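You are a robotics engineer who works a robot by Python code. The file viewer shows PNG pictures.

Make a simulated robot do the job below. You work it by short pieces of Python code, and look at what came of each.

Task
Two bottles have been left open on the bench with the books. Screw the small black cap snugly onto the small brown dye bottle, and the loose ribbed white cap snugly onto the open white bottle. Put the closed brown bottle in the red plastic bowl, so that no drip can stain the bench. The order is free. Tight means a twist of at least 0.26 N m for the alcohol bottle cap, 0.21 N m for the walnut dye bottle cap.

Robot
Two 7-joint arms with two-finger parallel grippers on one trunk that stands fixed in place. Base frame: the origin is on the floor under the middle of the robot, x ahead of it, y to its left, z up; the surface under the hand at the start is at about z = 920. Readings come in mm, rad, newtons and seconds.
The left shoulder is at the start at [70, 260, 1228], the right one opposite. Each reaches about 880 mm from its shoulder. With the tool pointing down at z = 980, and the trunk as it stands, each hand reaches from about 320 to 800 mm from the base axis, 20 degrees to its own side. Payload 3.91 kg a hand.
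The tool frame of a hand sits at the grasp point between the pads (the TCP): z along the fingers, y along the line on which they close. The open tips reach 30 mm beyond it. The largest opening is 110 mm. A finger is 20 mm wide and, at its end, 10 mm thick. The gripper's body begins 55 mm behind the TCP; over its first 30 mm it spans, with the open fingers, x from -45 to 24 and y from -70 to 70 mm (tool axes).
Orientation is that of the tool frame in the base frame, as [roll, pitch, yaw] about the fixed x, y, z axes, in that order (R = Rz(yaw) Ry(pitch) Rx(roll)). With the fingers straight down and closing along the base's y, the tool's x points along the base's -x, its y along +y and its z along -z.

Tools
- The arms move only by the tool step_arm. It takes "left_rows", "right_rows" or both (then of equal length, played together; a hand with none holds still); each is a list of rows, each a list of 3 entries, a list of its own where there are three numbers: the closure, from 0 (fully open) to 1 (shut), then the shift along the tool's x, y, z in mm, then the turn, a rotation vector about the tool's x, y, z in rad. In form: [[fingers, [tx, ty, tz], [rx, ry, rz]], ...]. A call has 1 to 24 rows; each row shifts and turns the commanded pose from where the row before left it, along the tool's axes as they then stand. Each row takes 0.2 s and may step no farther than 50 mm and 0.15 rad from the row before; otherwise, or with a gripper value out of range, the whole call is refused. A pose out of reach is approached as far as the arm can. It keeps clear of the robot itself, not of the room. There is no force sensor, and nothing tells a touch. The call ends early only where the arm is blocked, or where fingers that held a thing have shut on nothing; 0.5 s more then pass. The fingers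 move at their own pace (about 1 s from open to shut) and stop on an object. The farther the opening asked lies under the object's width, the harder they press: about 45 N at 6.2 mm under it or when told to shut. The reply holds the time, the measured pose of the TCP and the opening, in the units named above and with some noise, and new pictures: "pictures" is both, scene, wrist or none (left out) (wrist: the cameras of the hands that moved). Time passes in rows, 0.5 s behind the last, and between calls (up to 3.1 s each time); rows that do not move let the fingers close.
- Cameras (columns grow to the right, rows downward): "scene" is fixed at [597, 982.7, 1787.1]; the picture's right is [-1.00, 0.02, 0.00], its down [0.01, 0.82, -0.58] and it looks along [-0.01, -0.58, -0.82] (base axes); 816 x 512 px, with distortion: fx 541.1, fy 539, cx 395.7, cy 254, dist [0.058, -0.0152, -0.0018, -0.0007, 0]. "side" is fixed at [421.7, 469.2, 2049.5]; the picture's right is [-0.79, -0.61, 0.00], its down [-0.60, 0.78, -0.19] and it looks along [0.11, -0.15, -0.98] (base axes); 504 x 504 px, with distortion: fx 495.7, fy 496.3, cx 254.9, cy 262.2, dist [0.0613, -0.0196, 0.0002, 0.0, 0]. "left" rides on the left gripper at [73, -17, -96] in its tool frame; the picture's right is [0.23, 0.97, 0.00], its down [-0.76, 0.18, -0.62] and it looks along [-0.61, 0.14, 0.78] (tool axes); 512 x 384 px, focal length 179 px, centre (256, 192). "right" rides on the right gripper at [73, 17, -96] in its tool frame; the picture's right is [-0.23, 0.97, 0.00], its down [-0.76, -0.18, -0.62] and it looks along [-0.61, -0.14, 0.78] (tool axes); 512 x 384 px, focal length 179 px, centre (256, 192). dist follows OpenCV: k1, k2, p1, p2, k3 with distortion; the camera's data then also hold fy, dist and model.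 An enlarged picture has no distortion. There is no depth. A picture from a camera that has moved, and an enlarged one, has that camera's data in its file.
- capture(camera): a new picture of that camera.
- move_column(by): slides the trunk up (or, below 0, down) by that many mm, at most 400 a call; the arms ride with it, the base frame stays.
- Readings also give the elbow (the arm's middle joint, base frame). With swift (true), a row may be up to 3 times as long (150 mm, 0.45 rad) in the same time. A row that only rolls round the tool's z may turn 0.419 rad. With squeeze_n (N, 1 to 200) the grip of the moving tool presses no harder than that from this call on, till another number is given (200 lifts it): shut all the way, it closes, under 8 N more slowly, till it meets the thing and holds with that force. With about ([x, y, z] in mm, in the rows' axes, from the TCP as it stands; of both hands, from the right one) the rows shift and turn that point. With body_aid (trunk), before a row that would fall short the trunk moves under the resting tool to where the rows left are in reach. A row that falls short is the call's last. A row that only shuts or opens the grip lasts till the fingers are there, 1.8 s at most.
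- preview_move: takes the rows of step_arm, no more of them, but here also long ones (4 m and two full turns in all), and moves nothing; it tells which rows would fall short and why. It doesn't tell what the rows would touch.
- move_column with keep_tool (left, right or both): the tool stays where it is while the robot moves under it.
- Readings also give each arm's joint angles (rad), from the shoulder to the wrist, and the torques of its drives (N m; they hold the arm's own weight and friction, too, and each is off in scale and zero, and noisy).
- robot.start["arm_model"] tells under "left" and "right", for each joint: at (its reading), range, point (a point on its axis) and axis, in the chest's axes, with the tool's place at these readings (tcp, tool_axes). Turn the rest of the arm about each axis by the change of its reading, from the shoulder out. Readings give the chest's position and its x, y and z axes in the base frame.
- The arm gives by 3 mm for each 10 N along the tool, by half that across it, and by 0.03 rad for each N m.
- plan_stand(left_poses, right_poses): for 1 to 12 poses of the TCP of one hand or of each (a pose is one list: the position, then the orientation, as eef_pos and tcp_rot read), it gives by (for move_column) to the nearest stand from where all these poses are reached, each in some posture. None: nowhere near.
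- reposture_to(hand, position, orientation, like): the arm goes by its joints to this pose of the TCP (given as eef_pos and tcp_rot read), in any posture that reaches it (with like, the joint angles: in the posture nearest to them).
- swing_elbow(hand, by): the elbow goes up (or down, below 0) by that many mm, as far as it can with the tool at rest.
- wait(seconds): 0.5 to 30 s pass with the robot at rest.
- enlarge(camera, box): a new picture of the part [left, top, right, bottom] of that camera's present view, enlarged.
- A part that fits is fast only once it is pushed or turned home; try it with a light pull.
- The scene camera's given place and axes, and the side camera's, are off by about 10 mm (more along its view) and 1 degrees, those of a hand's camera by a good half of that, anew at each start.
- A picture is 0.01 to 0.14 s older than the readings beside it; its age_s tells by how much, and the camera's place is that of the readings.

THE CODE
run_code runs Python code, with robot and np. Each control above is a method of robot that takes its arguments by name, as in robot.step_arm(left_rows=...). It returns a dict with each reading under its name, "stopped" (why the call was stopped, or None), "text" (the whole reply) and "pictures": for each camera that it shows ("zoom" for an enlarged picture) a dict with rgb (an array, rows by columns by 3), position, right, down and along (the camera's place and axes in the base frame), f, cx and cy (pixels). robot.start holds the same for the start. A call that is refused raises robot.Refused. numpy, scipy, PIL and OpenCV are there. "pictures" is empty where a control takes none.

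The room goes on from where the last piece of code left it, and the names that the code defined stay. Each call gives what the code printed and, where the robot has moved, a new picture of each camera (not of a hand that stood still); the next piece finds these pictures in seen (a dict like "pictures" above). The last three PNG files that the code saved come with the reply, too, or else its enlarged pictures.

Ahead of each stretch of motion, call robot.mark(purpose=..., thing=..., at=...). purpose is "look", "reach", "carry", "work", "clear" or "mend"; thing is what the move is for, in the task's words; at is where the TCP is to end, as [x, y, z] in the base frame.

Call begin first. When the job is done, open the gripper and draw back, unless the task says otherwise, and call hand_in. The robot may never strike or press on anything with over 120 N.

Request:
begin()

```text
The code runs in /workdir/runs/start0.
time_s: 0.0
left_eef_pos: [360.7, 459.9, 1296.9]
left_tcp_rot: [3.141, 0.0, -3.14]
left_gripper_width: 109.9
left_joint angles: [-0.01, 2.517, 0.236, 1.892, -1.339, 0.944, 2.136]
left_joint torques: [10.54, 10.86, 3.09, -4.26, -0.06, -0.18, -0.03]
left_elbow: [100.8, 476.0, 1539.7]
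right_eef_pos: [456.9, 15.4, 1247.7]
right_tcp_rot: [3.141, 0.0, -3.139]
right_gripper_width: 109.9
right_joint angles: [2.541, -0.087, -2.063, 1.557, -0.967, 0.972, -3.007]
right_joint torques: [12.27, 5.77, 2.59, -3.99, 0.01, 0.01, 0.04]
right_elbow: [294.2, -201.9, 1529.7]
trunk travel left (down, up): [-738.0, 202.0]
chest position: [-0.1, -0.0, 1228.1]
chest axes: [[1.0, 0.0004, -0.0001], [-0.0004, 1.0, -0.0002], [0.0001, 0.0002, 1.0]]
at 0 s; pictures: scene, right, left, side
```

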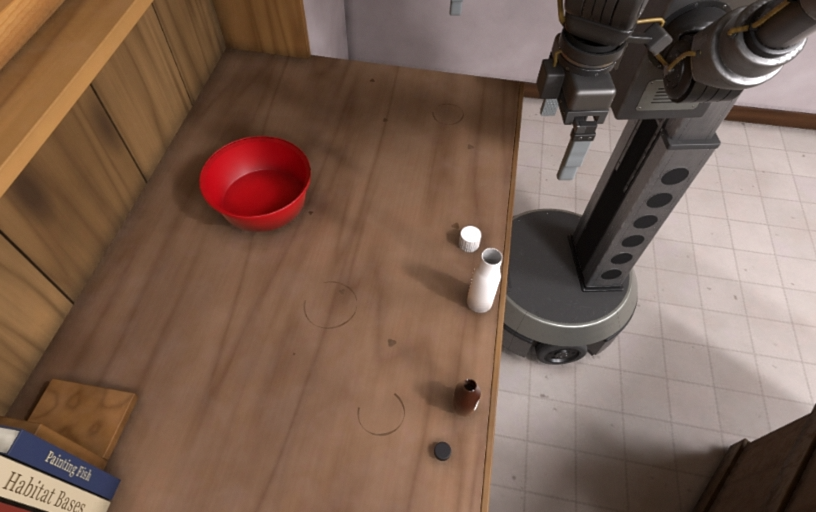

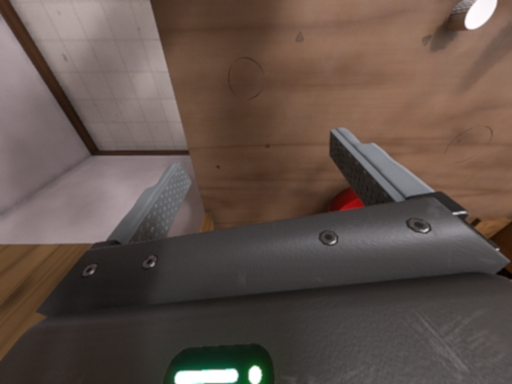

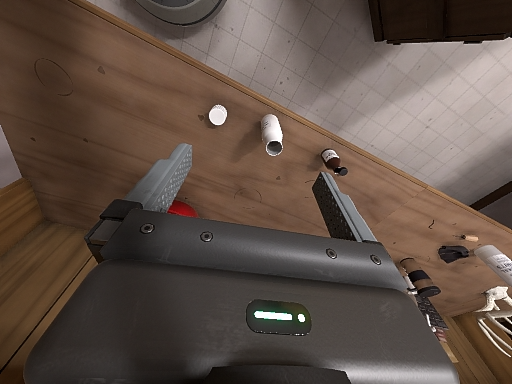

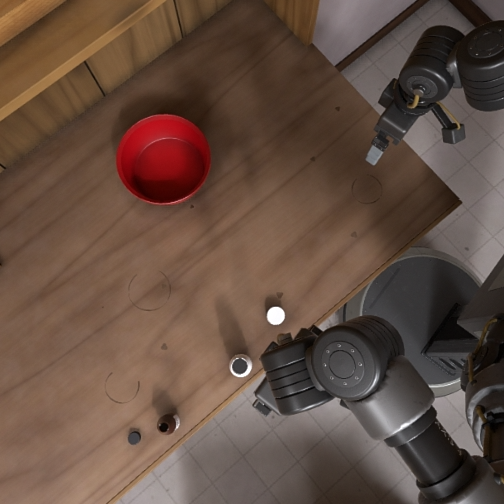

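```python
import json
from PIL import Image
s=robot.start
print(s.keys())
print(s['arm_model'])
for k,p in s['pictures'].items():
    print(k,{a:b for a,b in p.items() if a!='rgb'})
Z={}
def zoom(cam,box,name):
    r=robot.enlarge(camera=cam,box=box)
    p=r['pictures']['zoom']; Z[name]=p
    Image.fromarray(p['rgb']).save(name+'.png')
    print(name,p['rgb'].shape,{a:b for a,b in p.items() if a!='rgb'})
zoom('scene',[420,210,530,320],'sw')
zoom('scene',[405,365,505,465],'sb')
zoom('side',[210,295,300,385],'dw')
```

```text
dict_keys(['stopped', 'text', 'time_s', 'left_eef_pos', 'left_tcp_rot', 'left_gripper_width', 'left_joint angles', 'left_joint torques', 'left_elbow', 'right_eef_pos', 'right_tcp_rot', 'right_gripper_width', 'right_joint angles', 'right_joint torques', 'right_elbow', 'trunk travel left (down, up)', 'chest position', 'chest axes', 'pictures', 'arm_model'])
{'left': {'at': [-0.0096, 2.51711, 0.23614, 1.89106, -1.33919, 0.94422, 2.13663], 'range': [[-1.15192, 2.96706], [-0.40143, 2.56563], [-2.56563, 2.56563], [0.03491, 2.51327], [-1.46608, 1.46608], [-2.00713, 2.00713], [-3.00197, 3.00197]], 'point': [[69.8, 187.5, 0.1], [69.8, 259.9, 0.1], [70.7, 326.3, 92.2], [103.0, 475.2, 311.1], [326.6, 406.0, 305.0], [360.2, 459.1, 259.6], [360.2, 459.1, 204.6]], 'axis': [[0.0, -1.0, -0.0002], [1.0, 0.0, -0.0095], [-0.0077, -0.5846, -0.8113], [0.2285, 0.7888, -0.5705], [-0.3138, -0.4951, -0.8102], [-0.8445, 0.5356, -0.0001], [-0.0003, -0.0002, 1.0]], 'slides': [False, False, False, False, False, False, False], 'tcp': [360.3, 459.1, 69.6], 'tool_axes': [[-1.0, -0.0006, -0.0003], [-0.0006, 1.0, 0.0002], [0.0003, 0.0002, -1.0]]}, 'right': {'at': [2.54137, -0.08779, -2.06298, 1.55718, -0.96761, 0.97267, -3.00738], 'range': [[-1.15192, 2.96706], [-0.40143, 2.56563], [-2.56563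, 2.56563], [0.03491, 2.51327], [-1.46608, 1.46608], [-2.00713, 2.00713], [-3.00197, 3.00197]], 'point': [[69.8, -188.0, 0.0], [69.8, -260.4, 0.0], [133.7, -250.5, 93.4], [293.4, -200.1, 300.9], [392.9, 6.3, 252.4], [456.4, 14.9, 208.8], [456.4, 14.9, 153.8]], 'axis': [[0.0, -1.0, -0.0002], [0.8253, 0.0001, -0.5647], [0.5625, 0.0875, 0.8221], [-0.7507, 0.4707, 0.4636], [0.5578, 0.0756, 0.8265], [-0.1343, 0.9909, 0.0], [0.0002, 0.0, -1.0]], 'slides': [False, False, False, False, False, False, False], 'tcp': [456.4, 14.9, 18.8], 'tool_axes': [[-1.0, -0.0005, -0.0002], [-0.0005, 1.0, 0.0], [0.0002, 0.0, -1.0]]}}
scene {'position': array([ 597. ,  982.7, 1787.1]), 'right': array([-0.9999,  0.0163,  0.    ]), 'down': array([ 0.0133,  0.8171, -0.5764]), 'along': array([-0.0094, -0.5763, -0.8172]), 'f': 541.1, 'cx': 395.7, 'cy': 254.0, 'fy': 539.0, 'dist': array([ 0.058 , -0.0152, -0.0018, -0.0007,  0.    ]), 'model': 'radial', 'age_s': 0.116}
right {'position': array([ 385.4,   31.8, 1342.5]), 'right': array([ 0.2274,  0.9739, -0.0015]), 'down': array([ 0.7615, -0.1768,  0.6235]), 'along': array([ 0.607 , -0.143 , -0.7817]), 'f': 178.6, 'cx': 256.0, 'cy': 192.0, 'age_s': 0.135}
left {'position': array([ 287. ,  443.3, 1392.7]), 'right': array([-2.301e-01,  9.732e-01, -6.000e-04]), 'down': array([0.7613, 0.1804, 0.6228]), 'along': array([ 0.6062,  0.1428, -0.7824]), 'f': 178.6, 'cx': 256.0, 'cy': 192.0, 'age_s': 0.125}
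side {'position': array([ 421.7,  469.2, 2049.5]), 'right': array([-0.7948, -0.6068,  0.    ]), 'down': array([-0.5963,  0.781 , -0.1856]), 'along': array([ 0.1126, -0.1475, -0.9826]), 'f': 495.7, 'cx': 254.9, 'cy': 262.2, 'fy': 496.3, 'dist': array([ 0.0613, -0.0196,  0.0002,  0.    ,  0.    ]), 'model': 'radial', 'age_s': 0.131}
sw (510, 816, 3) {'position': array([ 597. ,  982.7, 1787.1]), 'right': array([-0.9999,  0.0163,  0.    ]), 'down': array([ 0.0133,  0.8171, -0.5764]), 'along': array([-0.0094, -0.5763, -0.8172]), 'f': 2500.9, 'cx': 42.5, 'cy': 203.7, 'age_s': 0.116}
sb (510, 816, 3) {'position': array([ 597. ,  982.7, 1787.1]), 'right': array([-0.9999,  0.0163,  0.    ]), 'down': array([ 0.0133,  0.8171, -0.5764]), 'along': array([-0.0094, -0.5763, -0.8172]), 'f': 2776.8, 'cx': 104.7, 'cy': -570.1, 'age_s': 0.116}
dw (504, 504, 3) {'position': array([ 421.7,  469.2, 2049.5]), 'right': array([-0.7948, -0.6068,  0.    ]), 'down': array([-0.5963,  0.781 , -0.1856]), 'along': array([ 0.1126, -0.1475, -0.9826]), 'f': 2778.0, 'cx': 251.2, 'cy': -182.2, 'age_s': 0.131}
at 0 s; pictures: sw.png, sb.png, dw.png
```

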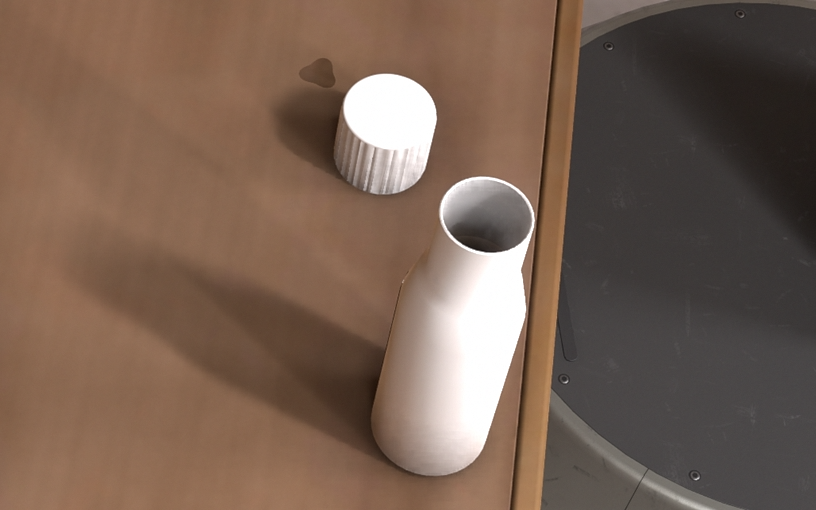

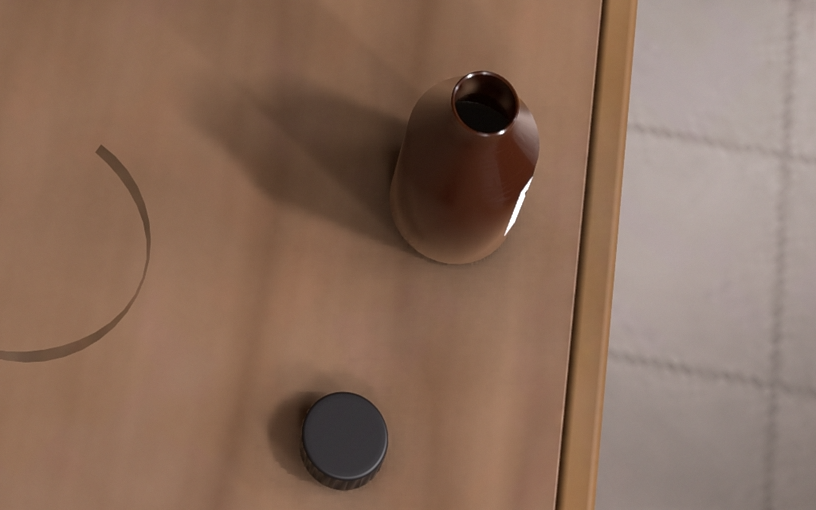

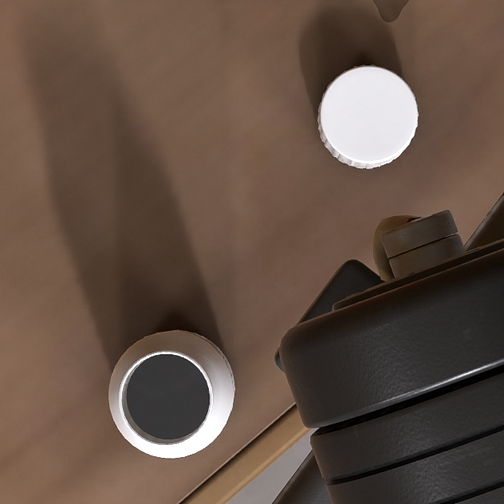

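```python
zoom('side',[112,385,196,469],'db')
zoom('left',[195,90,295,165],'lw')
zoom('left',[300,130,380,190],'lb')
```

```text
db (504, 504, 3) {'position': array([ 421.7,  469.2, 2049.5]), 'right': array([-0.7948, -0.6068,  0.    ]), 'down': array([-0.5963,  0.781 , -0.1856]), 'along': array([ 0.1126, -0.1475, -0.9826]), 'f': 2994.4, 'cx': 855.8, 'cy': -732.5, 'age_s': 0.131}
lw (384, 512, 3) {'position': array([ 287. ,  443.3, 1392.7]), 'right': array([-2.301e-01,  9.732e-01, -6.000e-04]), 'down': array([0.7613, 0.1804, 0.6228]), 'along': array([ 0.6062,  0.1428, -0.7824]), 'f': 914.6, 'cx': 312.3, 'cy': 522.2, 'age_s': 0.125}
lb (384, 512, 3) {'position': array([ 287. ,  443.3, 1392.7]), 'right': array([-2.301e-01,  9.732e-01, -6.000e-04]), 'down': array([0.7613, 0.1804, 0.6228]), 'along': array([ 0.6062,  0.1428, -0.7824]), 'f': 1143.2, 'cx': -281.6, 'cy': 396.8, 'age_s': 0.125}
at 0 s; pictures: db.png, lw.png, lb.png
```

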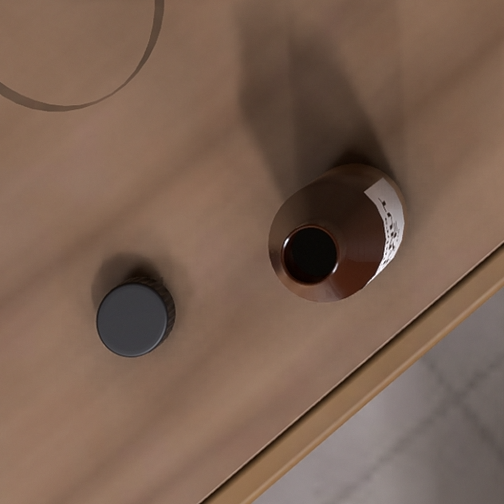

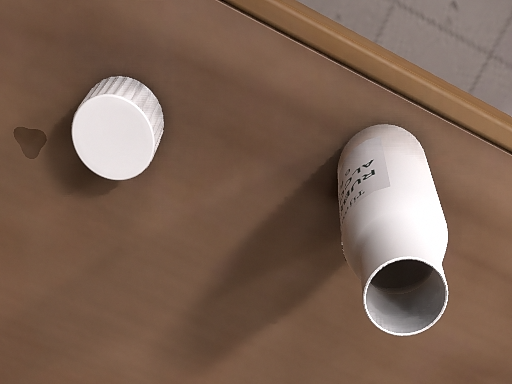

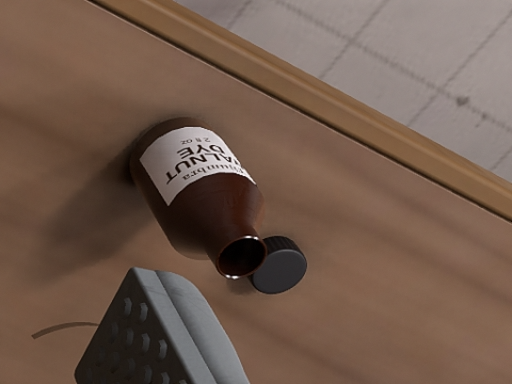

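```python
zoom('left',[352,200,512,340],'lfar')
zoom('side',[105,100,225,220],'dbowl')
zoom('scene',[185,120,325,240],'sbowl')
```

```text
lfar (384, 512, 3) {'position': array([ 287. ,  443.3, 1392.7]), 'right': array([-2.301e-01,  9.732e-01, -6.000e-04]), 'down': array([0.7613, 0.1804, 0.6228]), 'along': array([ 0.6062,  0.1428, -0.7824]), 'f': 490.0, 'cx': -190.2, 'cy': -21.9, 'age_s': 0.125}
dbowl (504, 504, 3) {'position': array([ 421.7,  469.2, 2049.5]), 'right': array([-0.7948, -0.6068,  0.    ]), 'down': array([-0.5963,  0.781 , -0.1856]), 'along': array([ 0.1126, -0.1475, -0.9826]), 'f': 2094.0, 'cx': 629.3, 'cy': 680.5, 'age_s': 0.131}
sbowl (510, 816, 3) {'position': array([ 597. ,  982.7, 1787.1]), 'right': array([-0.9999,  0.0163,  0.    ]), 'down': array([ 0.0133,  0.8171, -0.5764]), 'along': array([-0.0094, -0.5763, -0.8172]), 'f': 2300.9, 'cx': 1001.2, 'cy': 568.5, 'age_s': 0.116}
at 0 s; pictures: lfar.png, dbowl.png, sbowl.png
```

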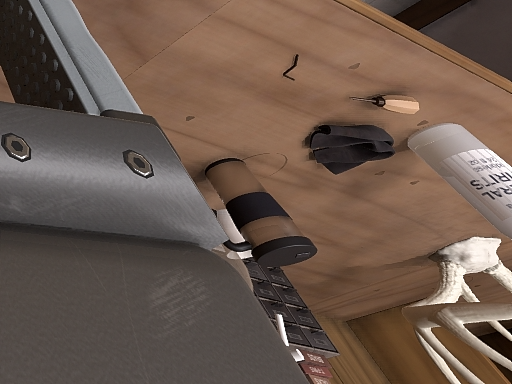

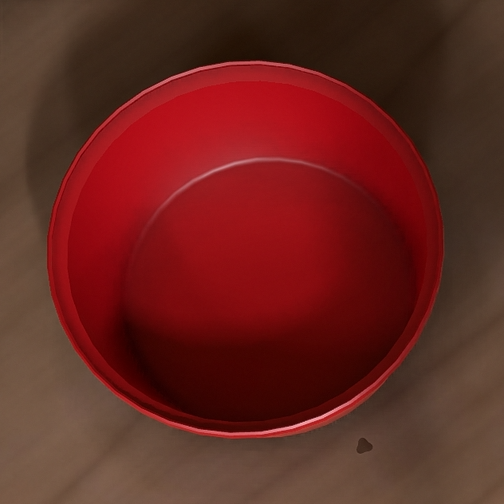

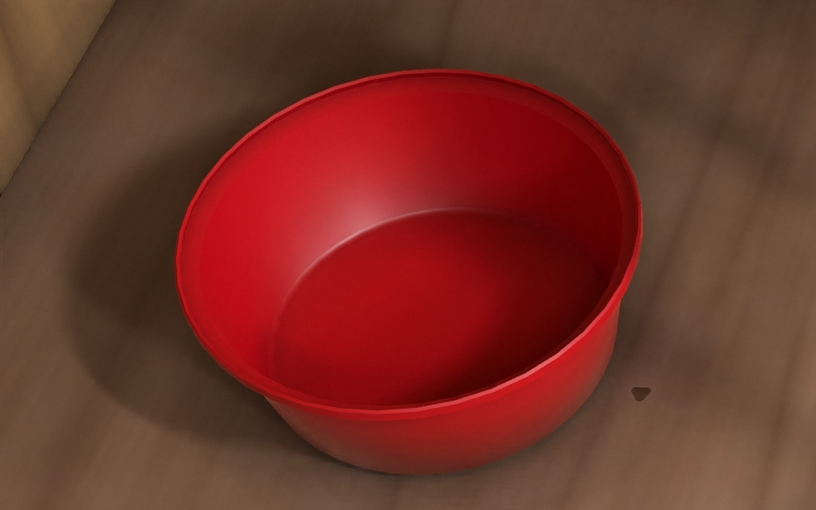

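```python
np.set_printoptions(precision=3,suppress=True,linewidth=150)
def ray(p,u,v):
    d=p['right']*(u-p['cx'])/p['f']+p['down']*(v-p['cy'])/p.get('fy',p['f'])+p['along']
    return np.array(p['position'],float),d/np.linalg.norm(d)
def tri(obs):
    A=np.zeros((3,3));b=np.zeros(3);rs=[]
    for n,u,v in obs:
        o,d=ray(Z[n],u,v);M=np.eye(3)-np.outer(d,d);A+=M;b+=M@o;rs.append((o,M))
    x=np.linalg.solve(A,b)
    return x,[round(np.linalg.norm(M@(x-o)),1) for o,M in rs]
def onz(n,u,v,z):
    o,d=ray(Z[n],u,v);return o+d*(z-o[2])/d[2]
O={'wm':[('sw',486.5,215),('dw',166,397),('lw',405.5,296)],
'wc':[('sw',389,111),('dw',369,115),('lw',113,137)],
'bm':[('sb',485,103),('db',310,254),('lb',242,256)],
'bc':[('sb',345,435),('db',131,319),('lb',279,271)],
'st1':[('sw',319,73),('lw',30,141)],
'bowl':[('sbowl',409,241),('dbowl',245,249)],
'st2':[('sbowl',641,393),('dbowl',364,446)]}
for k,o in O.items():
    print(k,tri(o))
    if len(o)==3: print('   ',tri(o[:2]),tri(o[1:]),tri(o[::2]))
```

```text
wm (array([ 429.905,  501.949, 1082.559]), [np.float64(10.3), np.float64(3.8), np.float64(13.6)])
    (array([ 436.026,  500.224, 1091.656]), [np.float64(2.6), np.float64(2.6)]) (array([ 431.402,  508.236, 1055.902]), [np.float64(6.5), np.float64(6.5)]) (array([ 427.766,  502.244, 1083.458]), [np.float64(11.9), np.float64(11.9)])
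wc (array([436.026, 373.784, 968.96 ]), [np.float64(13.6), np.float64(2.3), np.float64(15.8)])
    (array([442.27 , 372.277, 981.279]), [np.float64(4.7), np.float64(4.7)]) (array([439.507, 372.427, 916.261]), [np.float64(4.6), np.float64(4.6)]) (array([434.863, 375.171, 970.769]), [np.float64(14.7), np.float64(14.7)])
bm (array([ 476.553,  686.531, 1017.571]), [np.float64(8.1), np.float64(5.5), np.float64(12.3)])
    (array([ 482.427,  684.632, 1027.668]), [np.float64(1.0), np.float64(1.0)]) (array([ 477.58 ,  695.801, 1001.108]), [np.float64(7.5), np.float64(7.5)]) (array([ 473.483,  685.764, 1017.778]), [np.float64(10.0), np.float64(10.0)])
bc (array([516.731, 758.24 , 940.39 ]), [np.float64(7.7), np.float64(6.1), np.float64(12.5)])
    (array([522.326, 755.643, 952.013]), [np.float64(0.5), np.float64(0.5)]) (array([518.647, 768.864, 922.766]), [np.float64(7.9), np.float64(7.9)]) (array([513.343, 757.506, 940.613]), [np.float64(9.9), np.float64(9.9)])
st1 (array([456.955, 330.773, 937.704]), [np.float64(15.5), np.float64(15.5)])
bowl (array([ 848.627,  251.455, 1012.038]), [np.float64(7.4), np.float64(7.4)])
st2 (array([749.981, 286.339, 944.342]), [np.float64(6.3), np.float64(6.3)])
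at 0 s; pictures: none, as the robot has not moved
```

```python
zoom('scene',[350,60,520,166],'s1')
zoom('side',[290,85,450,245],'d1')
zoom('right',[190,15,400,180],'r1')
```

```text
s1 (510, 816, 3) {'position': array([ 597. ,  982.7, 1787.1]), 'right': array([-1.   ,  0.016,  0.   ]), 'down': array([ 0.013,  0.817, -0.576]), 'along': array([-0.009, -0.576, -0.817]), 'f': 2608.6, 'cx': 219.4, 'cy': 931.8, 'age_s': 0.116}
d1 (504, 504, 3) {'position': array([ 421.7,  469.2, 2049.5]), 'right': array([-0.795, -0.607,  0.   ]), 'down': array([-0.596,  0.781, -0.186]), 'along': array([ 0.113, -0.147, -0.983]), 'f': 1574.8, 'cx': -110.6, 'cy': 558.0, 'age_s': 0.131}
r1 (384, 512, 3) {'position': array([ 385.4,   31.8, 1342.5]), 'right': array([ 0.227,  0.974, -0.002]), 'down': array([ 0.761, -0.177,  0.624]), 'along': array([ 0.607, -0.143, -0.782]), 'f': 415.7, 'cx': 165.2, 'cy': 411.9, 'age_s': 0.135}
at 0 s; pictures: s1.png, d1.png, r1.png
```

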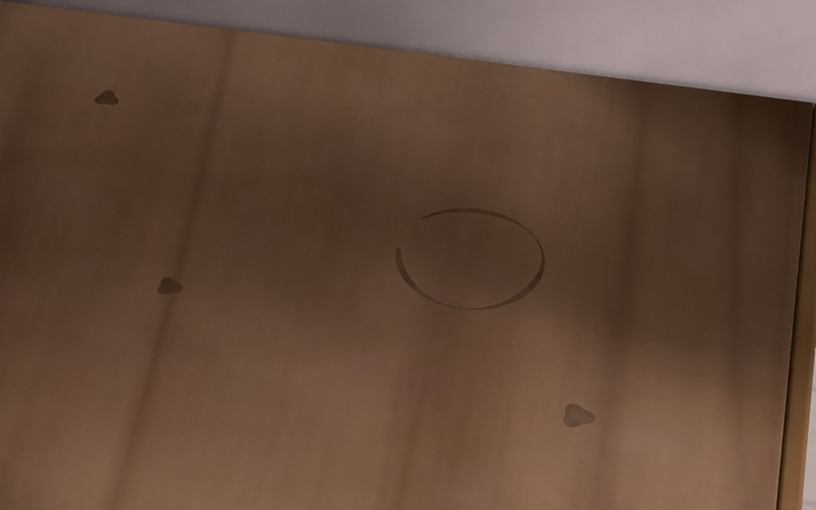

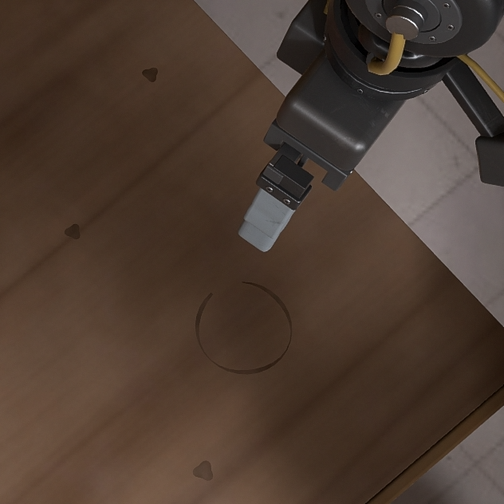

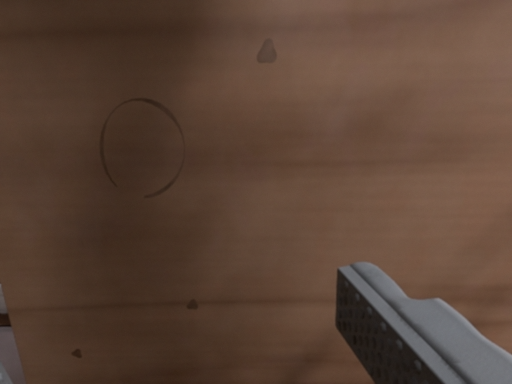

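```python
zoom('right',[400,0,512,84],'r2')
zoom('left',[0,40,160,160],'l1')
zoom('scene',[520,70,640,190],'sg')
```

```text
r2 (384, 512, 3) {'position': array([ 385.4,   31.8, 1342.5]), 'right': array([ 0.227,  0.974, -0.002]), 'down': array([ 0.761, -0.177,  0.624]), 'along': array([ 0.607, -0.143, -0.782]), 'f': 816.6, 'cx': -658.3, 'cy': 877.7, 'age_s': 0.135}
l1 (384, 512, 3) {'position': array([ 287. ,  443.3, 1392.7]), 'right': array([-0.23 ,  0.973, -0.001]), 'down': array([0.761, 0.18 , 0.623]), 'along': array([ 0.606,  0.143, -0.782]), 'f': 571.6, 'cx': 819.2, 'cy': 486.4, 'age_s': 0.125}
sg (510, 816, 3) {'position': array([ 597. ,  982.7, 1787.1]), 'right': array([-1.   ,  0.016,  0.   ]), 'down': array([ 0.013,  0.817, -0.576]), 'along': array([-0.009, -0.576, -0.817]), 'f': 2311.8, 'cx': -371.0, 'cy': 780.6, 'age_s': 0.116}
at 0 s; pictures: r2.png, l1.png, sg.png
```

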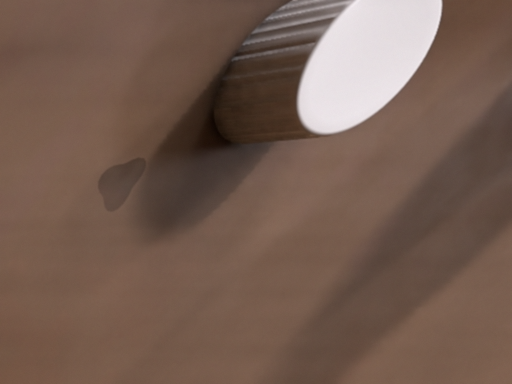

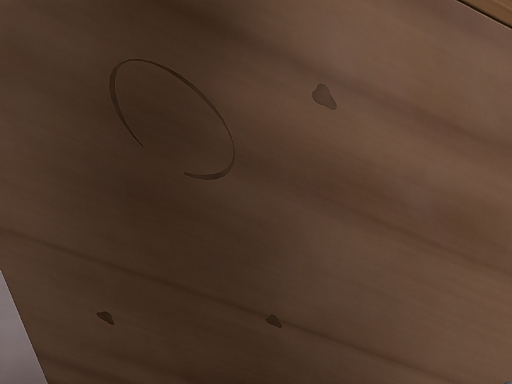

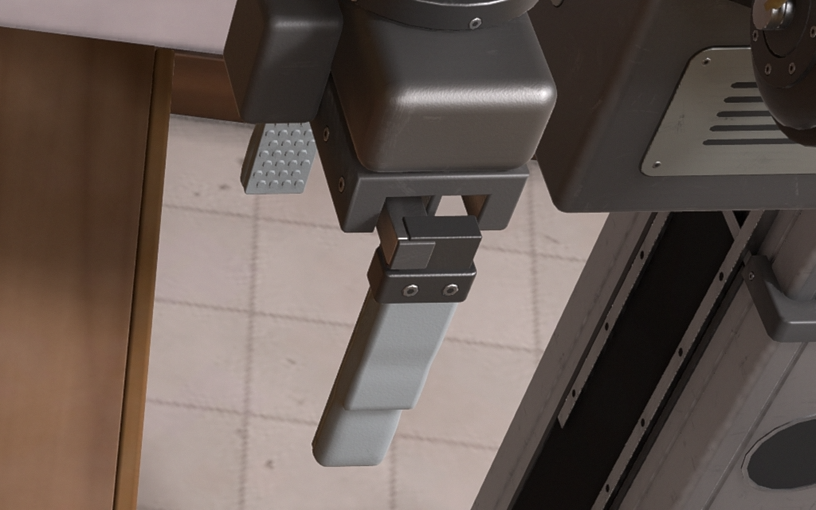

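```python
zoom('scene',[280,270,440,440],'s2')
zoom('side',[60,255,220,415],'d2')
zoom('left',[170,135,340,235],'l2')
```

```text
s2 (510, 816, 3) {'position': array([ 597. ,  982.7, 1787.1]), 'right': array([-1.   ,  0.016,  0.   ]), 'down': array([ 0.013,  0.817, -0.576]), 'along': array([-0.009, -0.576, -0.817]), 'f': 1625.7, 'cx': 514.6, 'cy': -48.3, 'age_s': 0.116}
d2 (504, 504, 3) {'position': array([ 421.7,  469.2, 2049.5]), 'right': array([-0.795, -0.607,  0.   ]), 'down': array([-0.596,  0.781, -0.186]), 'along': array([ 0.113, -0.147, -0.983]), 'f': 1572.4, 'cx': 613.4, 'cy': 22.6, 'age_s': 0.131}
l2 (384, 512, 3) {'position': array([ 287. ,  443.3, 1392.7]), 'right': array([-0.23 ,  0.973, -0.001]), 'down': array([0.761, 0.18 , 0.623]), 'along': array([ 0.606,  0.143, -0.782]), 'f': 538.0, 'cx': 259.0, 'cy': 213.1, 'age_s': 0.125}
at 0 s; pictures: s2.png, d2.png, l2.png
```

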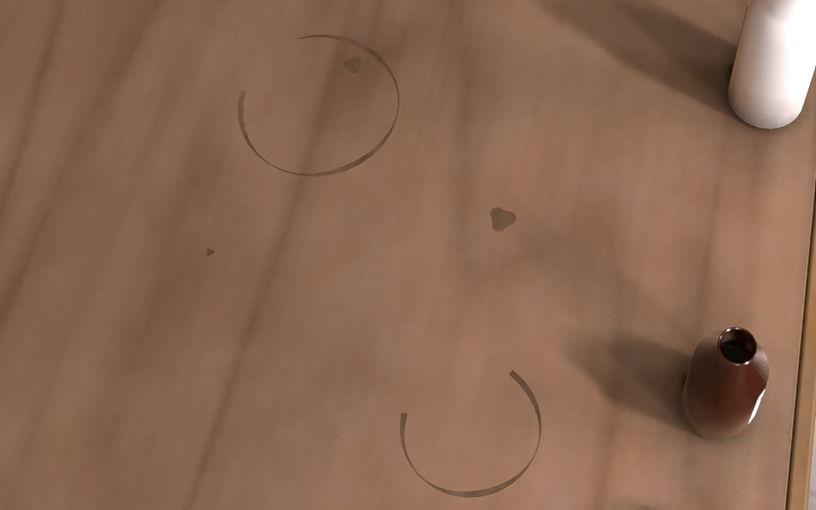

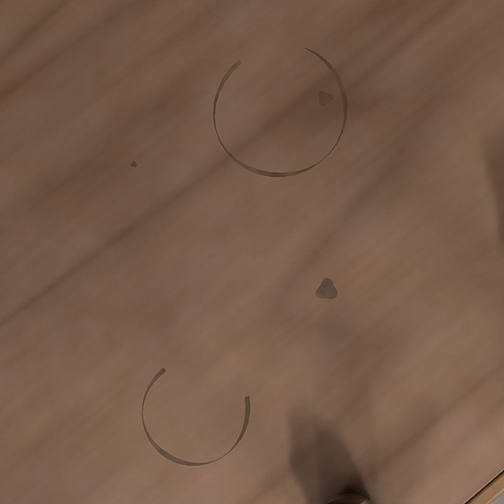

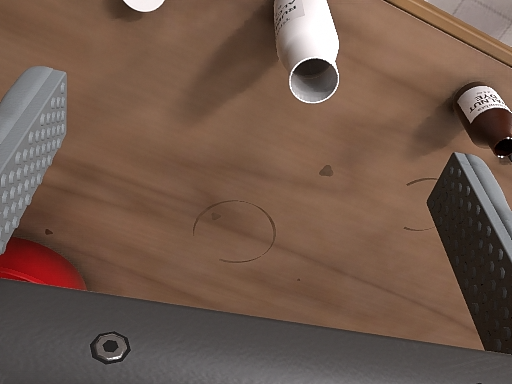

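```python
def multi(items,out):
    ims=[]
    for cam,box,name in items:
        r=robot.enlarge(camera=cam,box=box);p=r['pictures']['zoom'];p['cam']=cam;Z[name]=p
        ims.append(p['rgb'])
    for (c,b,n),im in zip(items,ims): Image.fromarray(im).save(n+'.png')
multi([('left',[150,135,214,183],'lf1'),('left',[295,165,359,213],'lf2'),('right',[140,155,204,203],'rf1')],None)
```

```text
at 0 s; pictures: lf1.png, lf2.png, rf1.png
```

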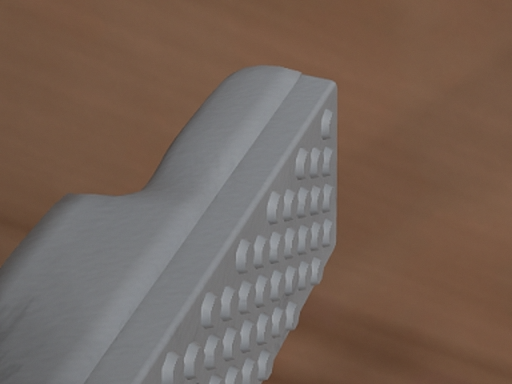

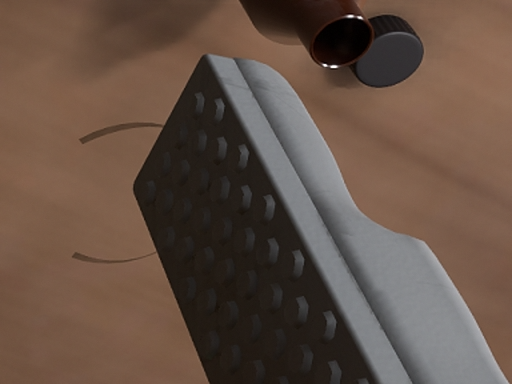

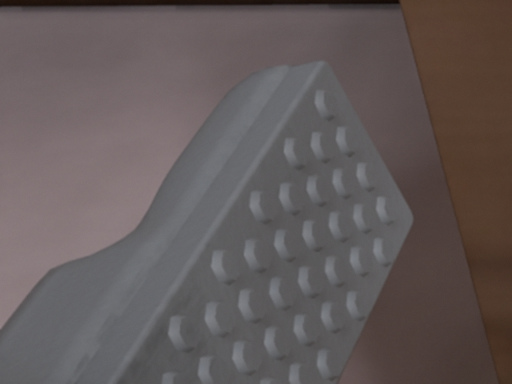

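```python
multi([('right',[310,118,374,166],'rf2'),('scene',[410,0,500,56],'sg2'),('side',[335,115,415,195],'dg')],None)
```

```text
at 0 s; pictures: rf2.png, sg2.png, dg.png
```

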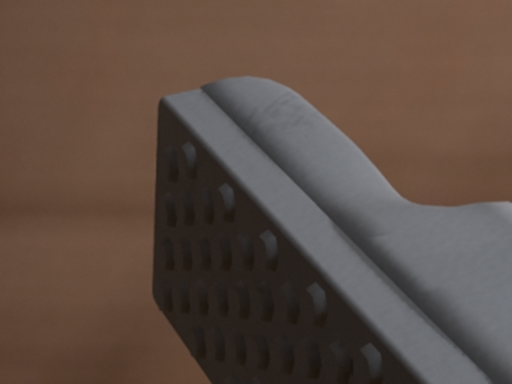

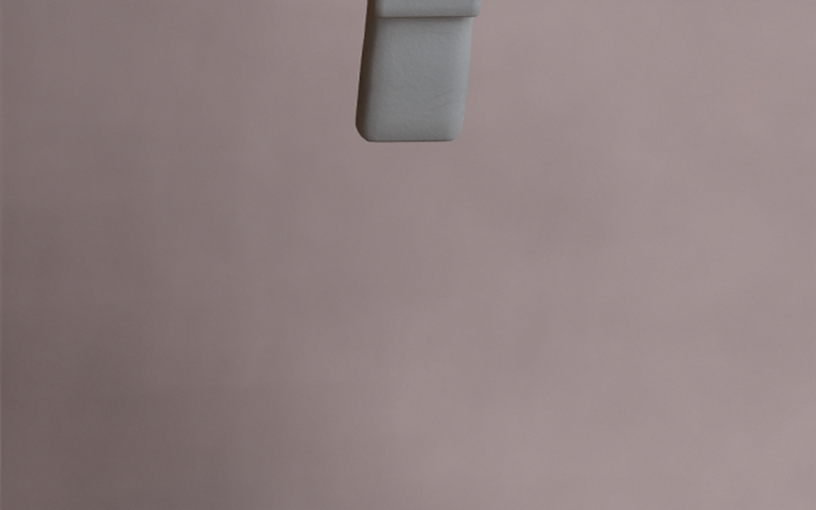

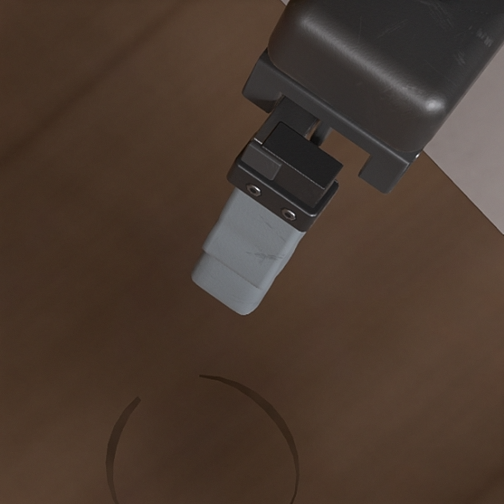

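```python
from scipy.spatial.transform import Rotation as Rot
from scipy.optimize import least_squares
def rpy(a): return Rot.from_euler('xyz',a).as_matrix()
for n in Z:
    if 'cam' not in Z[n]: Z[n]['cam']={'s':'scene','d':'side','l':'left','r':'right'}[n[0]]
CAMS=['scene','side','left','right']
CC={c:np.zeros(6) for c in CAMS}
def cpose(p,cc=None):
    c=(cc or CC)[p['cam']]
    R=np.array([p['right'],p['down'],p['along']]).T
    U,_,Vt=np.linalg.svd(R);R=U@Vt
    return np.array(p['position'])+R@c[:3],R@Rot.from_rotvec(c[3:]).as_matrix()
def proj(p,X,cc=None):
    o,R=cpose(p,cc);q=(np.asarray(X)-o)@R
    return np.stack([p['f']*q[...,0]/q[...,2]+p['cx'],p.get('fy',p['f'])*q[...,1]/q[...,2]+p['cy']],-1)
def ray(p,u,v):
    o,R=cpose(p);d=R@np.array([(u-p['cx'])/p['f'],(v-p['cy'])/p.get('fy',p['f']),1]);return o,d/np.linalg.norm(d)
O={'wm':[('sw',486.5,215),('dw',166,397),('lw',405.5,296)],
'wc':[('sw',389,111),('dw',369,115),('lw',113,137)],
'bm':[('sb',485,103),('db',310,254),('lb',242,256)],
'bc':[('sb',345,435),('db',131,319),('lb',279,271)],
't_1':[('sw',319,73),('lw',30,141),('r2',120,183)],
't_2':[('sbowl',641,393),('dbowl',364,446),('l2',48.5,232)],
't_3':[('s1',107,98),('d1',150,74),('r1',77,353),('l1',105,317.5)],
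't_4':[('s1',169,286),('d1',73,232),('r1',192.5,304.5),('l1',273,321)],
't_5':[('s1',578,416),('d1',203,470.5),('r1',267,52),('l1',323,97)],
't_6':[('s2',353,65),('d2',325,98),('l2',216,216)],
't_7':[('s2',502,219),('d2',326.5,289.5),('l2',326,171.5)],
't_8':[('s2',210,252),('d2',134,164),('l2',299,280)],
't_9':[('s2',512,373),('d2',247.5,397),('lf2',81,141)],
't_10':[('s2',404,413),('d2',164,370),('lf2',73,255)],
}
def hp(r,h,v): return np.array(r[h+'_eef_pos'])+rpy(r[h+'_tcp_rot'])@np.array(v,float)
K=[('lf1',337,81,hp(s,'left',[10,-55,30]),.7),('lf1',337,247,hp(s,'left',[-10,-55,30]),.7),('lf2',206,53,hp(s,'left',[10,55,30]),.7),('lf2',132,188,hp(s,'left',[-10,55,30]),.7),
('rf1',325,60,hp(s,'right',[10,-55,30]),.7),('rf1',415,217,hp(s,'right',[-10,-55,30]),.7),('rf2',160,97,hp(s,'right',[10,55,30]),.7),('rf2',153,298,hp(s,'right',[-10,55,30]),.7),
('sg',275,194,hp(s,'left',[0,-55,30]),1),('sg',350,466,hp(s,'left',[0,64,29]),1.5),('sg2',411,141,hp(s,'right',[0,64,29]),1.5),('dg',219,299,hp(s,'right',[0,64,29]),1.5)]
def bundle(verbose=True):
    global CC,P,ZT
    names=list(O)
    x0=np.concatenate([CC[c] for c in CAMS]+[[920]]+[tri(O[n])[0] for n in names])
    lab=[]
    def f(x,L=None):
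        cc={c:x[6*i:6*i+6] for i,c in enumerate(CAMS)};zt=x[24];r=[]
        for c in CAMS:
            k=1 if c in('scene','side') else .55
            r+=list(cc[c][:3]/(np.array([7,7,14])*k))+list(cc[c][3:]/(.012*k))
        r.append((zt-920)/5)
        for i,n in enumerate(names):
            X=x[25+3*i:28+3*i]
            if n.startswith('t_'): r.append((X[2]-zt)/.3)
            for m,u,v in O[n]:
                p=Z[m];d=np.linalg.norm(X-p['position'])
                e=(proj(p,X,cc)-[u,v])/p['f']*((X-p['position'])@p['along']);r+=list(e/.6)
                if L is not None:L.append((n,m,e.round(1)))
        for m,u,v,X,sg in K:
            p=Z[m];e=(proj(p,X,cc)-[u,v])/p['f']*((X-p['position'])@p['along']);r+=list(e/sg)
            if L is not None:L.append(('K',m,e.round(1)))
        return np.array(r)
    res=least_squares(f,x0,x_scale='jac');x=res.x
    CC={c:x[6*i:6*i+6] for i,c in enumerate(CAMS)};ZT=x[24]
    P={n:x[25+3*i:28+3*i] for i,n in enumerate(names)}
    sd=np.sqrt(np.diag(np.linalg.inv(res.jac.T@res.jac)))
    f(x,lab)
    if verbose:
        print('cost',res.cost,'ZT',ZT,sd[24]);print(CC)
        for i,n in enumerate(names):
            if not n.startswith('t_'):print(n,P[n],sd[25+3*i:28+3*i])
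        print([l for l in lab if np.abs(l[2]).max()>.7])
bundle()
print(tri([('sbowl',409,241),('dbowl',245,249)]))
```

```text
cost 17.070578107869355 ZT 918.3596346877717 1.5779168922261588
{'scene': array([-0.131,  3.13 , -7.859, -0.018,  0.014,  0.009]), 'side': array([  2.931,   3.819, -14.779,  -0.006,   0.001,  -0.003]), 'left': array([ -1.485,   0.338, -10.499,  -0.005,  -0.003,   0.005]), 'right': array([ 1.317,  4.055,  8.509, -0.004,  0.006, -0.003])}
wm [ 422.946  509.85  1070.508] [0.89  0.757 1.327]
wc [427.704 377.724 951.653] [0.981 0.728 1.762]
bm [ 471.521  699.987 1008.126] [1.354 1.384 1.48 ]
bc [512.67  773.392 930.326] [1.689 1.75  1.782]
[('K', 'sg', array([ 0.1, -1.3])), ('K', 'sg2', array([ 0.3, -2.8])), ('K', 'dg', array([ 0.7, -1.6]))]
(array([844.144, 254.744, 989.685]), [np.float64(0.4), np.float64(0.4)])
at 0 s; pictures: none, as the robot has not moved
```

```python
K=K[:9]+[('sg',350,466,hp(s,'left',[0,65,30]),2),('sg2',411,141,hp(s,'right',[0,65,30]),2),('dg',219,299,hp(s,'right',[0,65,30]),2)]
bundle()
def dia(n,px,X): 
    o,R=cpose(Z[n]);return px/Z[n]['f']*((X-o)@R[:,2])
print('wm',dia('dw',91,P['wm']),dia('sw',95,P['wm']))
print('wc',dia('dw',99,P['wc']),dia('sw',95,P['wc']))
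print('bm',dia('db',59,P['bm']),dia('sb',67,P['bm']))
print('bc',dia('db',71,P['bc']),dia('sb',87,P['bc']))
print('wb',dia('dw',124,P['wm']-[0,0,45]),dia('sw',115,P['wm']-[0,0,145]))
print('bb',dia('db',113,P['bm']-[0,0,35]),dia('sb',127,P['bm']-[0,0,85]))
B=tri([('sbowl',409,241),('dbowl',245,249)])[0];print('bowl',B,dia('dbowl',395,B))
import cv2
def overlay(n,rings,out=None,sc=1):
    p=Z[n];im=cv2.resize(p['rgb'],None,fx=sc,fy=sc,interpolation=cv2.INTER_CUBIC).copy();t=np.linspace(0,2*np.pi,60)
    for c,r in rings:
        X=np.array(c)+r*np.stack([np.cos(t),np.sin(t),0*t],1)
        for q in proj(p,X): cv2.circle(im,tuple(np.round((q*sc-.5)*16).astype(int)),12,(0,255,0),-1,cv2.LINE_AA,4)
    if out: Image.fromarray(im).save(out)
    return im
def at(k,z): return [P[k][0],P[k][1],z]
rings=[(P['wm'],16.2),(at('wm',ZT+2),22.5),(at('wm',1025),22.5),(P['wc'],19.8),(at('wc',ZT),19.8),(P['bm'],10.2),(at('bm',ZT+2),20.5),(at('bm',972),20.5),(P['bc'],13),(at('bc',ZT),13)]
Image.fromarray(np.vstack([overlay('sw',rings),overlay('sb',rings)])).save('a.png')
Image.fromarray(np.vstack([overlay('lw',rings,sc=2),overlay('lb',rings,sc=2)])).save('b.png')
Image.fromarray(np.hstack([overlay('dw',rings),overlay('db',rings)])).save('c.png')
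```

```text
cost 13.697838902107277 ZT 918.4463763540771 1.6379457261915367
{'scene': array([ 0.631,  4.086, -5.952, -0.017,  0.014,  0.008]), 'side': array([  1.809,   5.197, -13.343,  -0.005,   0.002,  -0.004]), 'left': array([ -1.46 ,   0.409, -10.138,  -0.004,  -0.003,   0.005]), 'right': array([ 1.197,  4.106,  8.685, -0.003,  0.007, -0.003])}
wm [ 422.767  509.941 1070.39 ] [0.917 0.771 1.375]
wc [427.491 377.863 951.67 ] [1.012 0.732 1.822]
bm [ 471.148  699.707 1008.175] [1.396 1.441 1.528]
bc [512.137 772.892 930.528] [1.743 1.828 1.834]
[('K', 'sg2', array([ 0.1, -2.1])), ('K', 'dg', array([ 0.4, -1.3]))]
wm 31.793314886741918 32.9769627538763
wc 39.44781050604658 39.52067651961791
bm 19.892398837348694 19.58973082379019
bc 25.603706371330954 26.132234949290815
wb 45.29840158685125 45.433861144703314
bb 39.398102863026224 40.34795277559331
bowl [843.277 255.301 989.7  ] 213.57920850001665
at 0 s; pictures: a.png, b.png, c.png
```

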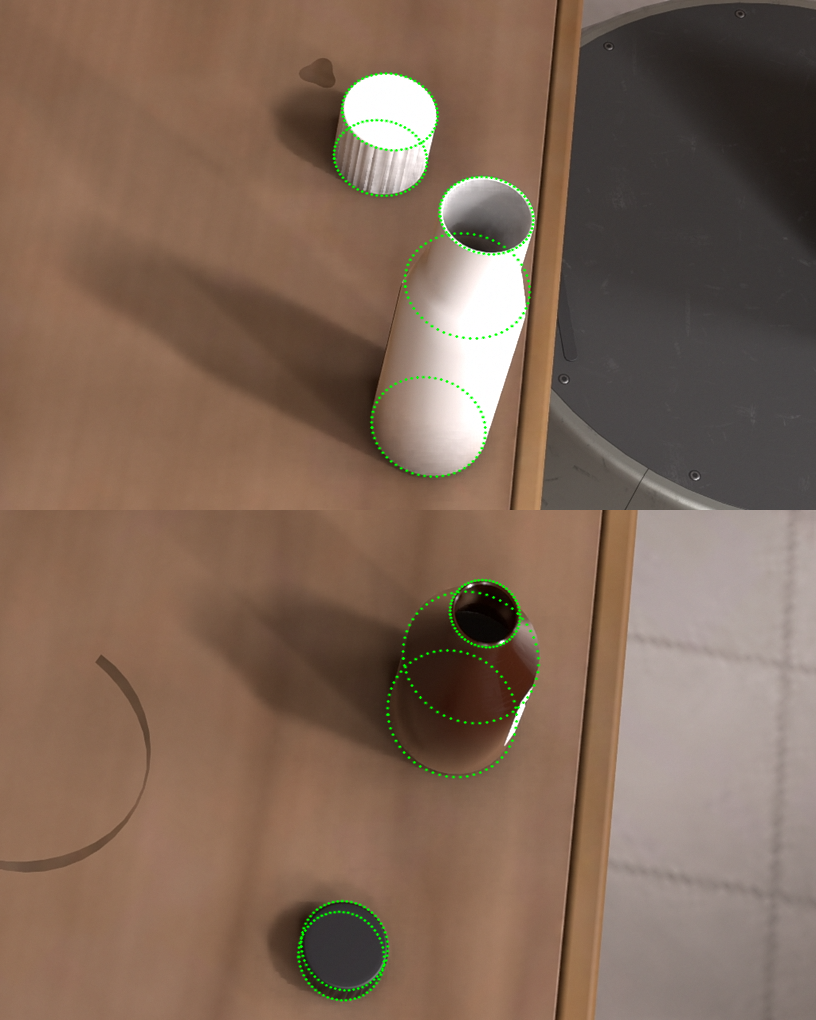

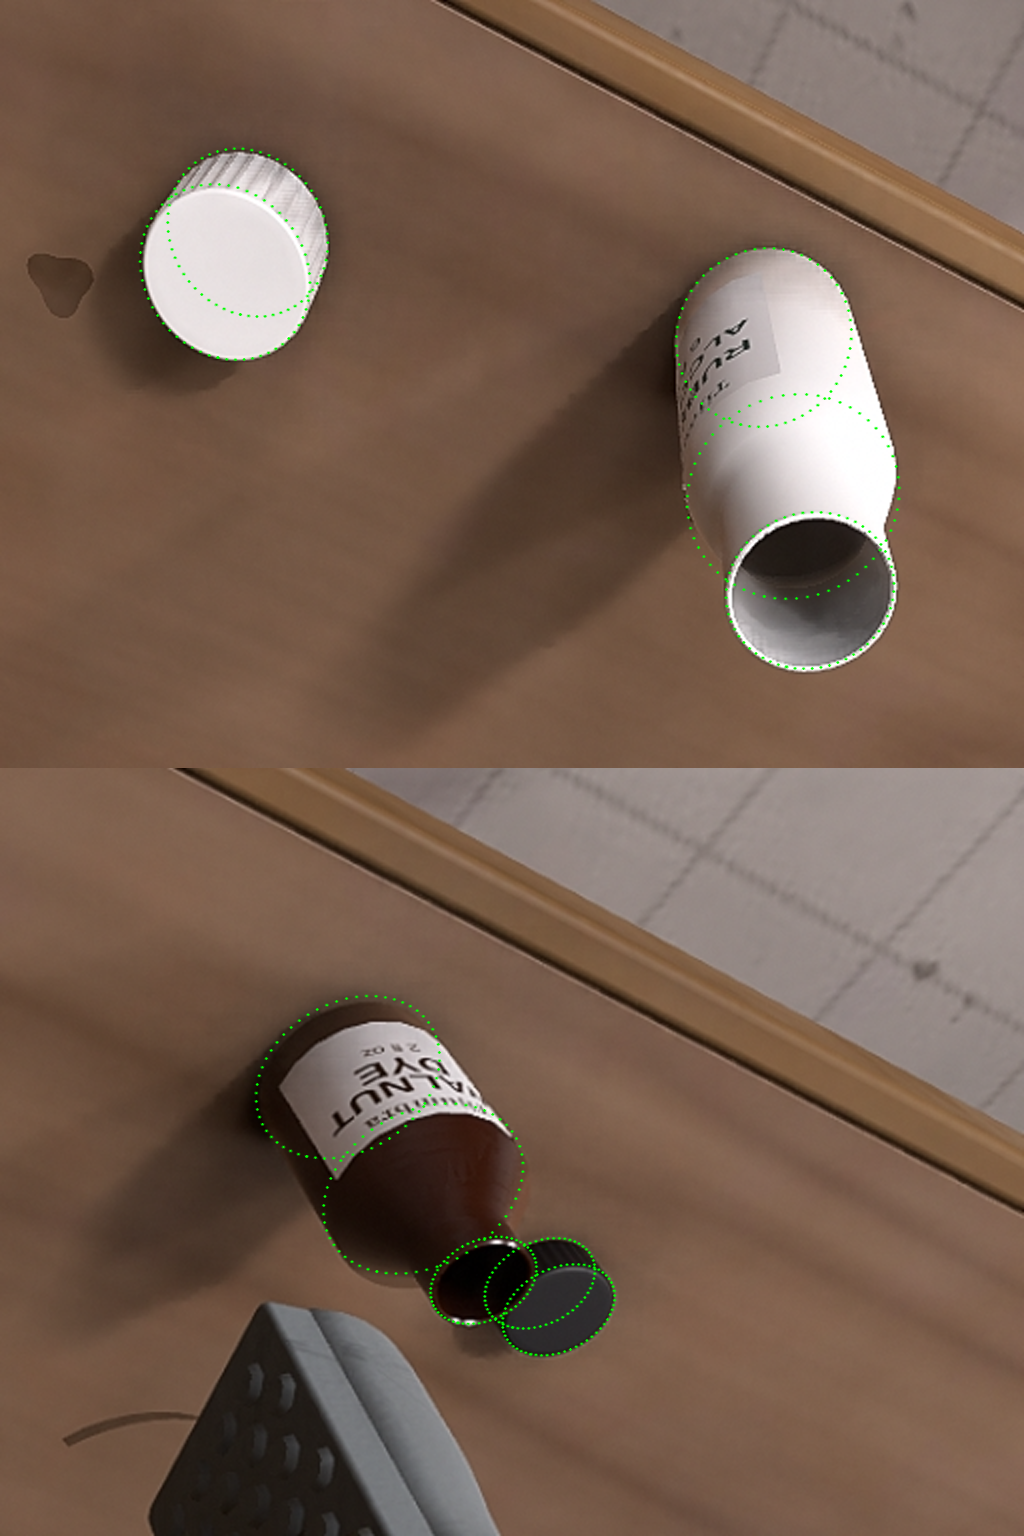

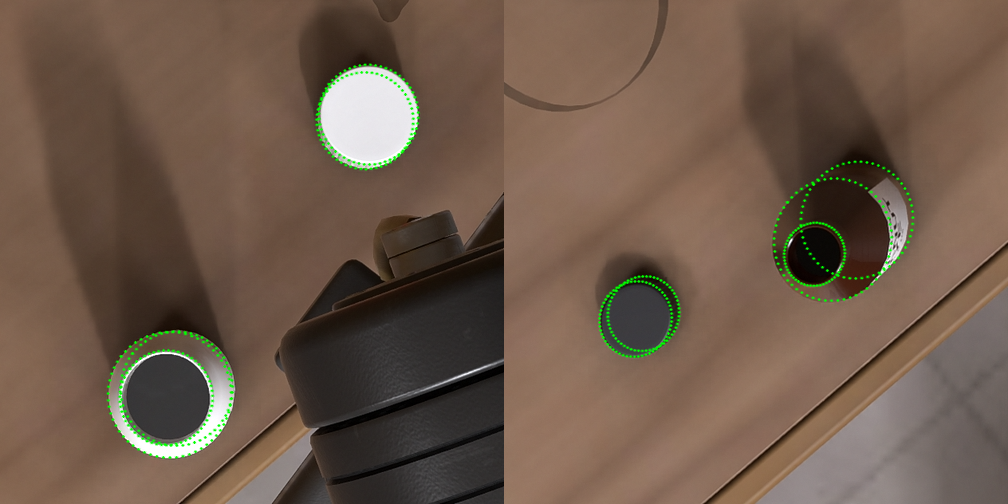

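```python
def Rdown(yaw):  # yaw 0 = as at the start
    return Rot.from_euler('z',yaw).as_matrix()@np.diag([-1.,1,-1])
def Rside(head,tilt): # fingers along heading, tilted down by tilt, camera up
    z=np.array([np.cos(head)*np.cos(tilt),np.sin(head)*np.cos(tilt),-np.sin(tilt)])
    x=np.array([np.cos(head)*np.sin(tilt),np.sin(head)*np.sin(tilt),np.cos(tilt)])
    return np.array([x,np.cross(z,x),z]).T
import warnings;warnings.filterwarnings('ignore')
def pose(p,R): return [float(a) for a in list(p)+list(Rot.from_matrix(R).as_euler('xyz'))]
AM=s['arm_model']
def fk(h,q,pts=False):
    m=AM[h];R=np.eye(3);t=np.zeros(3);L=[];A=[]
    for i in range(7):
        a=np.array(m['axis'][i]);a=a/np.linalg.norm(a);p=np.array(m['point'][i])
        L.append(R@p+t);A.append(R@a)
        Ri=Rot.from_rotvec(a*(q[i]-m['at'][i])).as_matrix()
        t=R@(p-Ri@p)+t;R=R@Ri
    T=R@np.array(m['tcp'])+t;RT=R@np.array(m['tool_axes']).T
    return (T,RT,np.array(L),np.array(A)) if pts else (T,RT)
def ik(h,p,R,q0,cz=1228.1,w=.5):
    lo,hi=np.array(AM[h]['range']).T;q0=np.clip(q0,lo+.011,hi-.011)
    def f(q):
        T,RT=fk(h,q);return np.r_[T+[0,0,cz]-p,300*Rot.from_matrix(RT@R.T).as_rotvec(),w*(q-q0)]
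    r=least_squares(f,q0,bounds=(lo+.01,hi-.01));return r.x,np.linalg.norm(r.fun[:6])
print('edge',onz('sw',557,0,ZT),onz('sw',511,508,ZT),onz('sw',542,508,ZT),onz('s1',812,105,ZT))
d=np.radians
for head in (55,65,75):
  for tilt in (0,10,20):
    R=Rside(d(head),d(tilt));p=np.array([422.8,510,980])-10*R[:,2]
    r=robot.plan_stand(right_poses=[pose(p,R)],left_poses=[pose([422.8,510,1115],Rdown(0)),pose([427,378,965],Rdown(0))])
    print(head,tilt,r['text'][:200])
```

```text
edge [339.359 293.994 918.446] [394.485 545.943 918.446] [382.396 546.278 918.446] [ 250.919 -109.467  918.446]
55 0 by: None
55 10 by: None
55 20 by: None
65 0 by: None
65 10 by: None
65 20 by: None
75 0 by: None
75 10 by: None
75 20 by: None
at 0 s; pictures: scene, side
```

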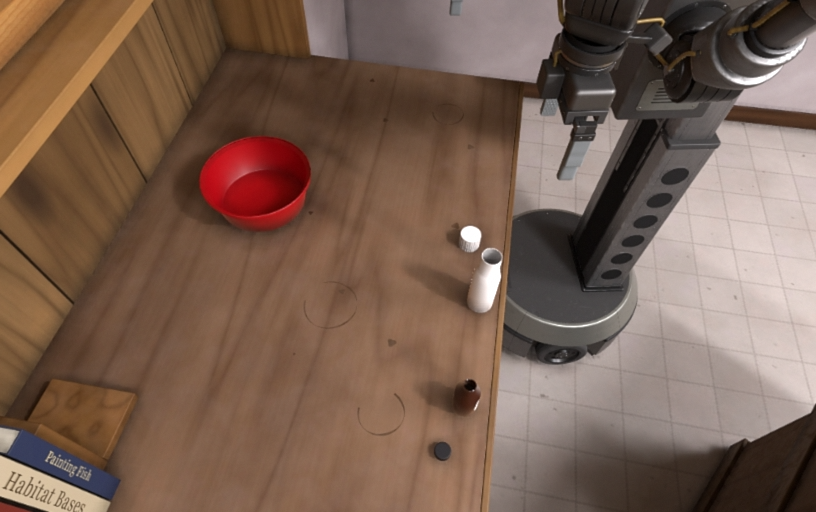

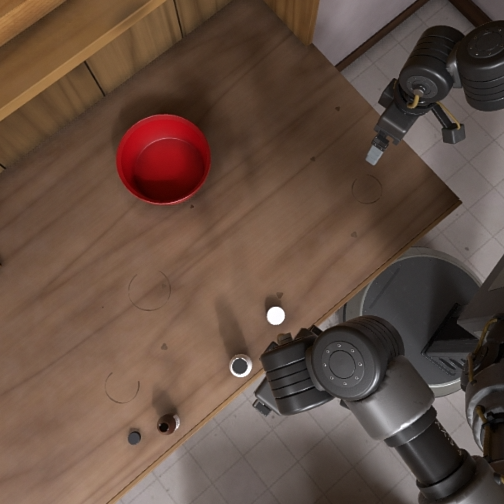

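```python
qR=np.array(s['right_joint angles']);qL=np.array(s['left_joint angles'])
for y in (420,380,340,300,250,200):
  out=[]
  for head in (60,75,90):
    for tilt in (0,25):
      R=Rside(d(head),d(tilt));p=np.array([425,y,970])
      r=robot.plan_stand(right_poses=[pose(p,R)])
      out.append((head,tilt,r.get('by')))
  print(y,out)
print(r.keys())
```

```text
420 [(60, 0, None), (60, 25, None), (75, 0, None), (75, 25, None), (90, 0, -200.0), (90, 25, None)]
380 [(60, 0, -200.0), (60, 25, None), (75, 0, -200.0), (75, 25, -100.0), (90, 0, -200.0), (90, 25, -100.0)]
340 [(60, 0, -100.0), (60, 25, 0.0), (75, 0, -100.0), (75, 25, -100.0), (90, 0, -200.0), (90, 25, -100.0)]
300 [(60, 0, 0.0), (60, 25, 0.0), (75, 0, 0.0), (75, 25, 0.0), (90, 0, -100.0), (90, 25, 0.0)]
250 [(60, 0, 0.0), (60, 25, 0.0), (75, 0, 0.0), (75, 25, 0.0), (90, 0, 0.0), (90, 25, 0.0)]
200 [(60, 0, 0.0), (60, 25, 0.0), (75, 0, 0.0), (75, 25, 0.0), (90, 0, 0.0), (90, 25, 0.0)]
dict_keys(['stopped', 'text', 'by', 'pictures'])
at 0 s; pictures: scene, side
```

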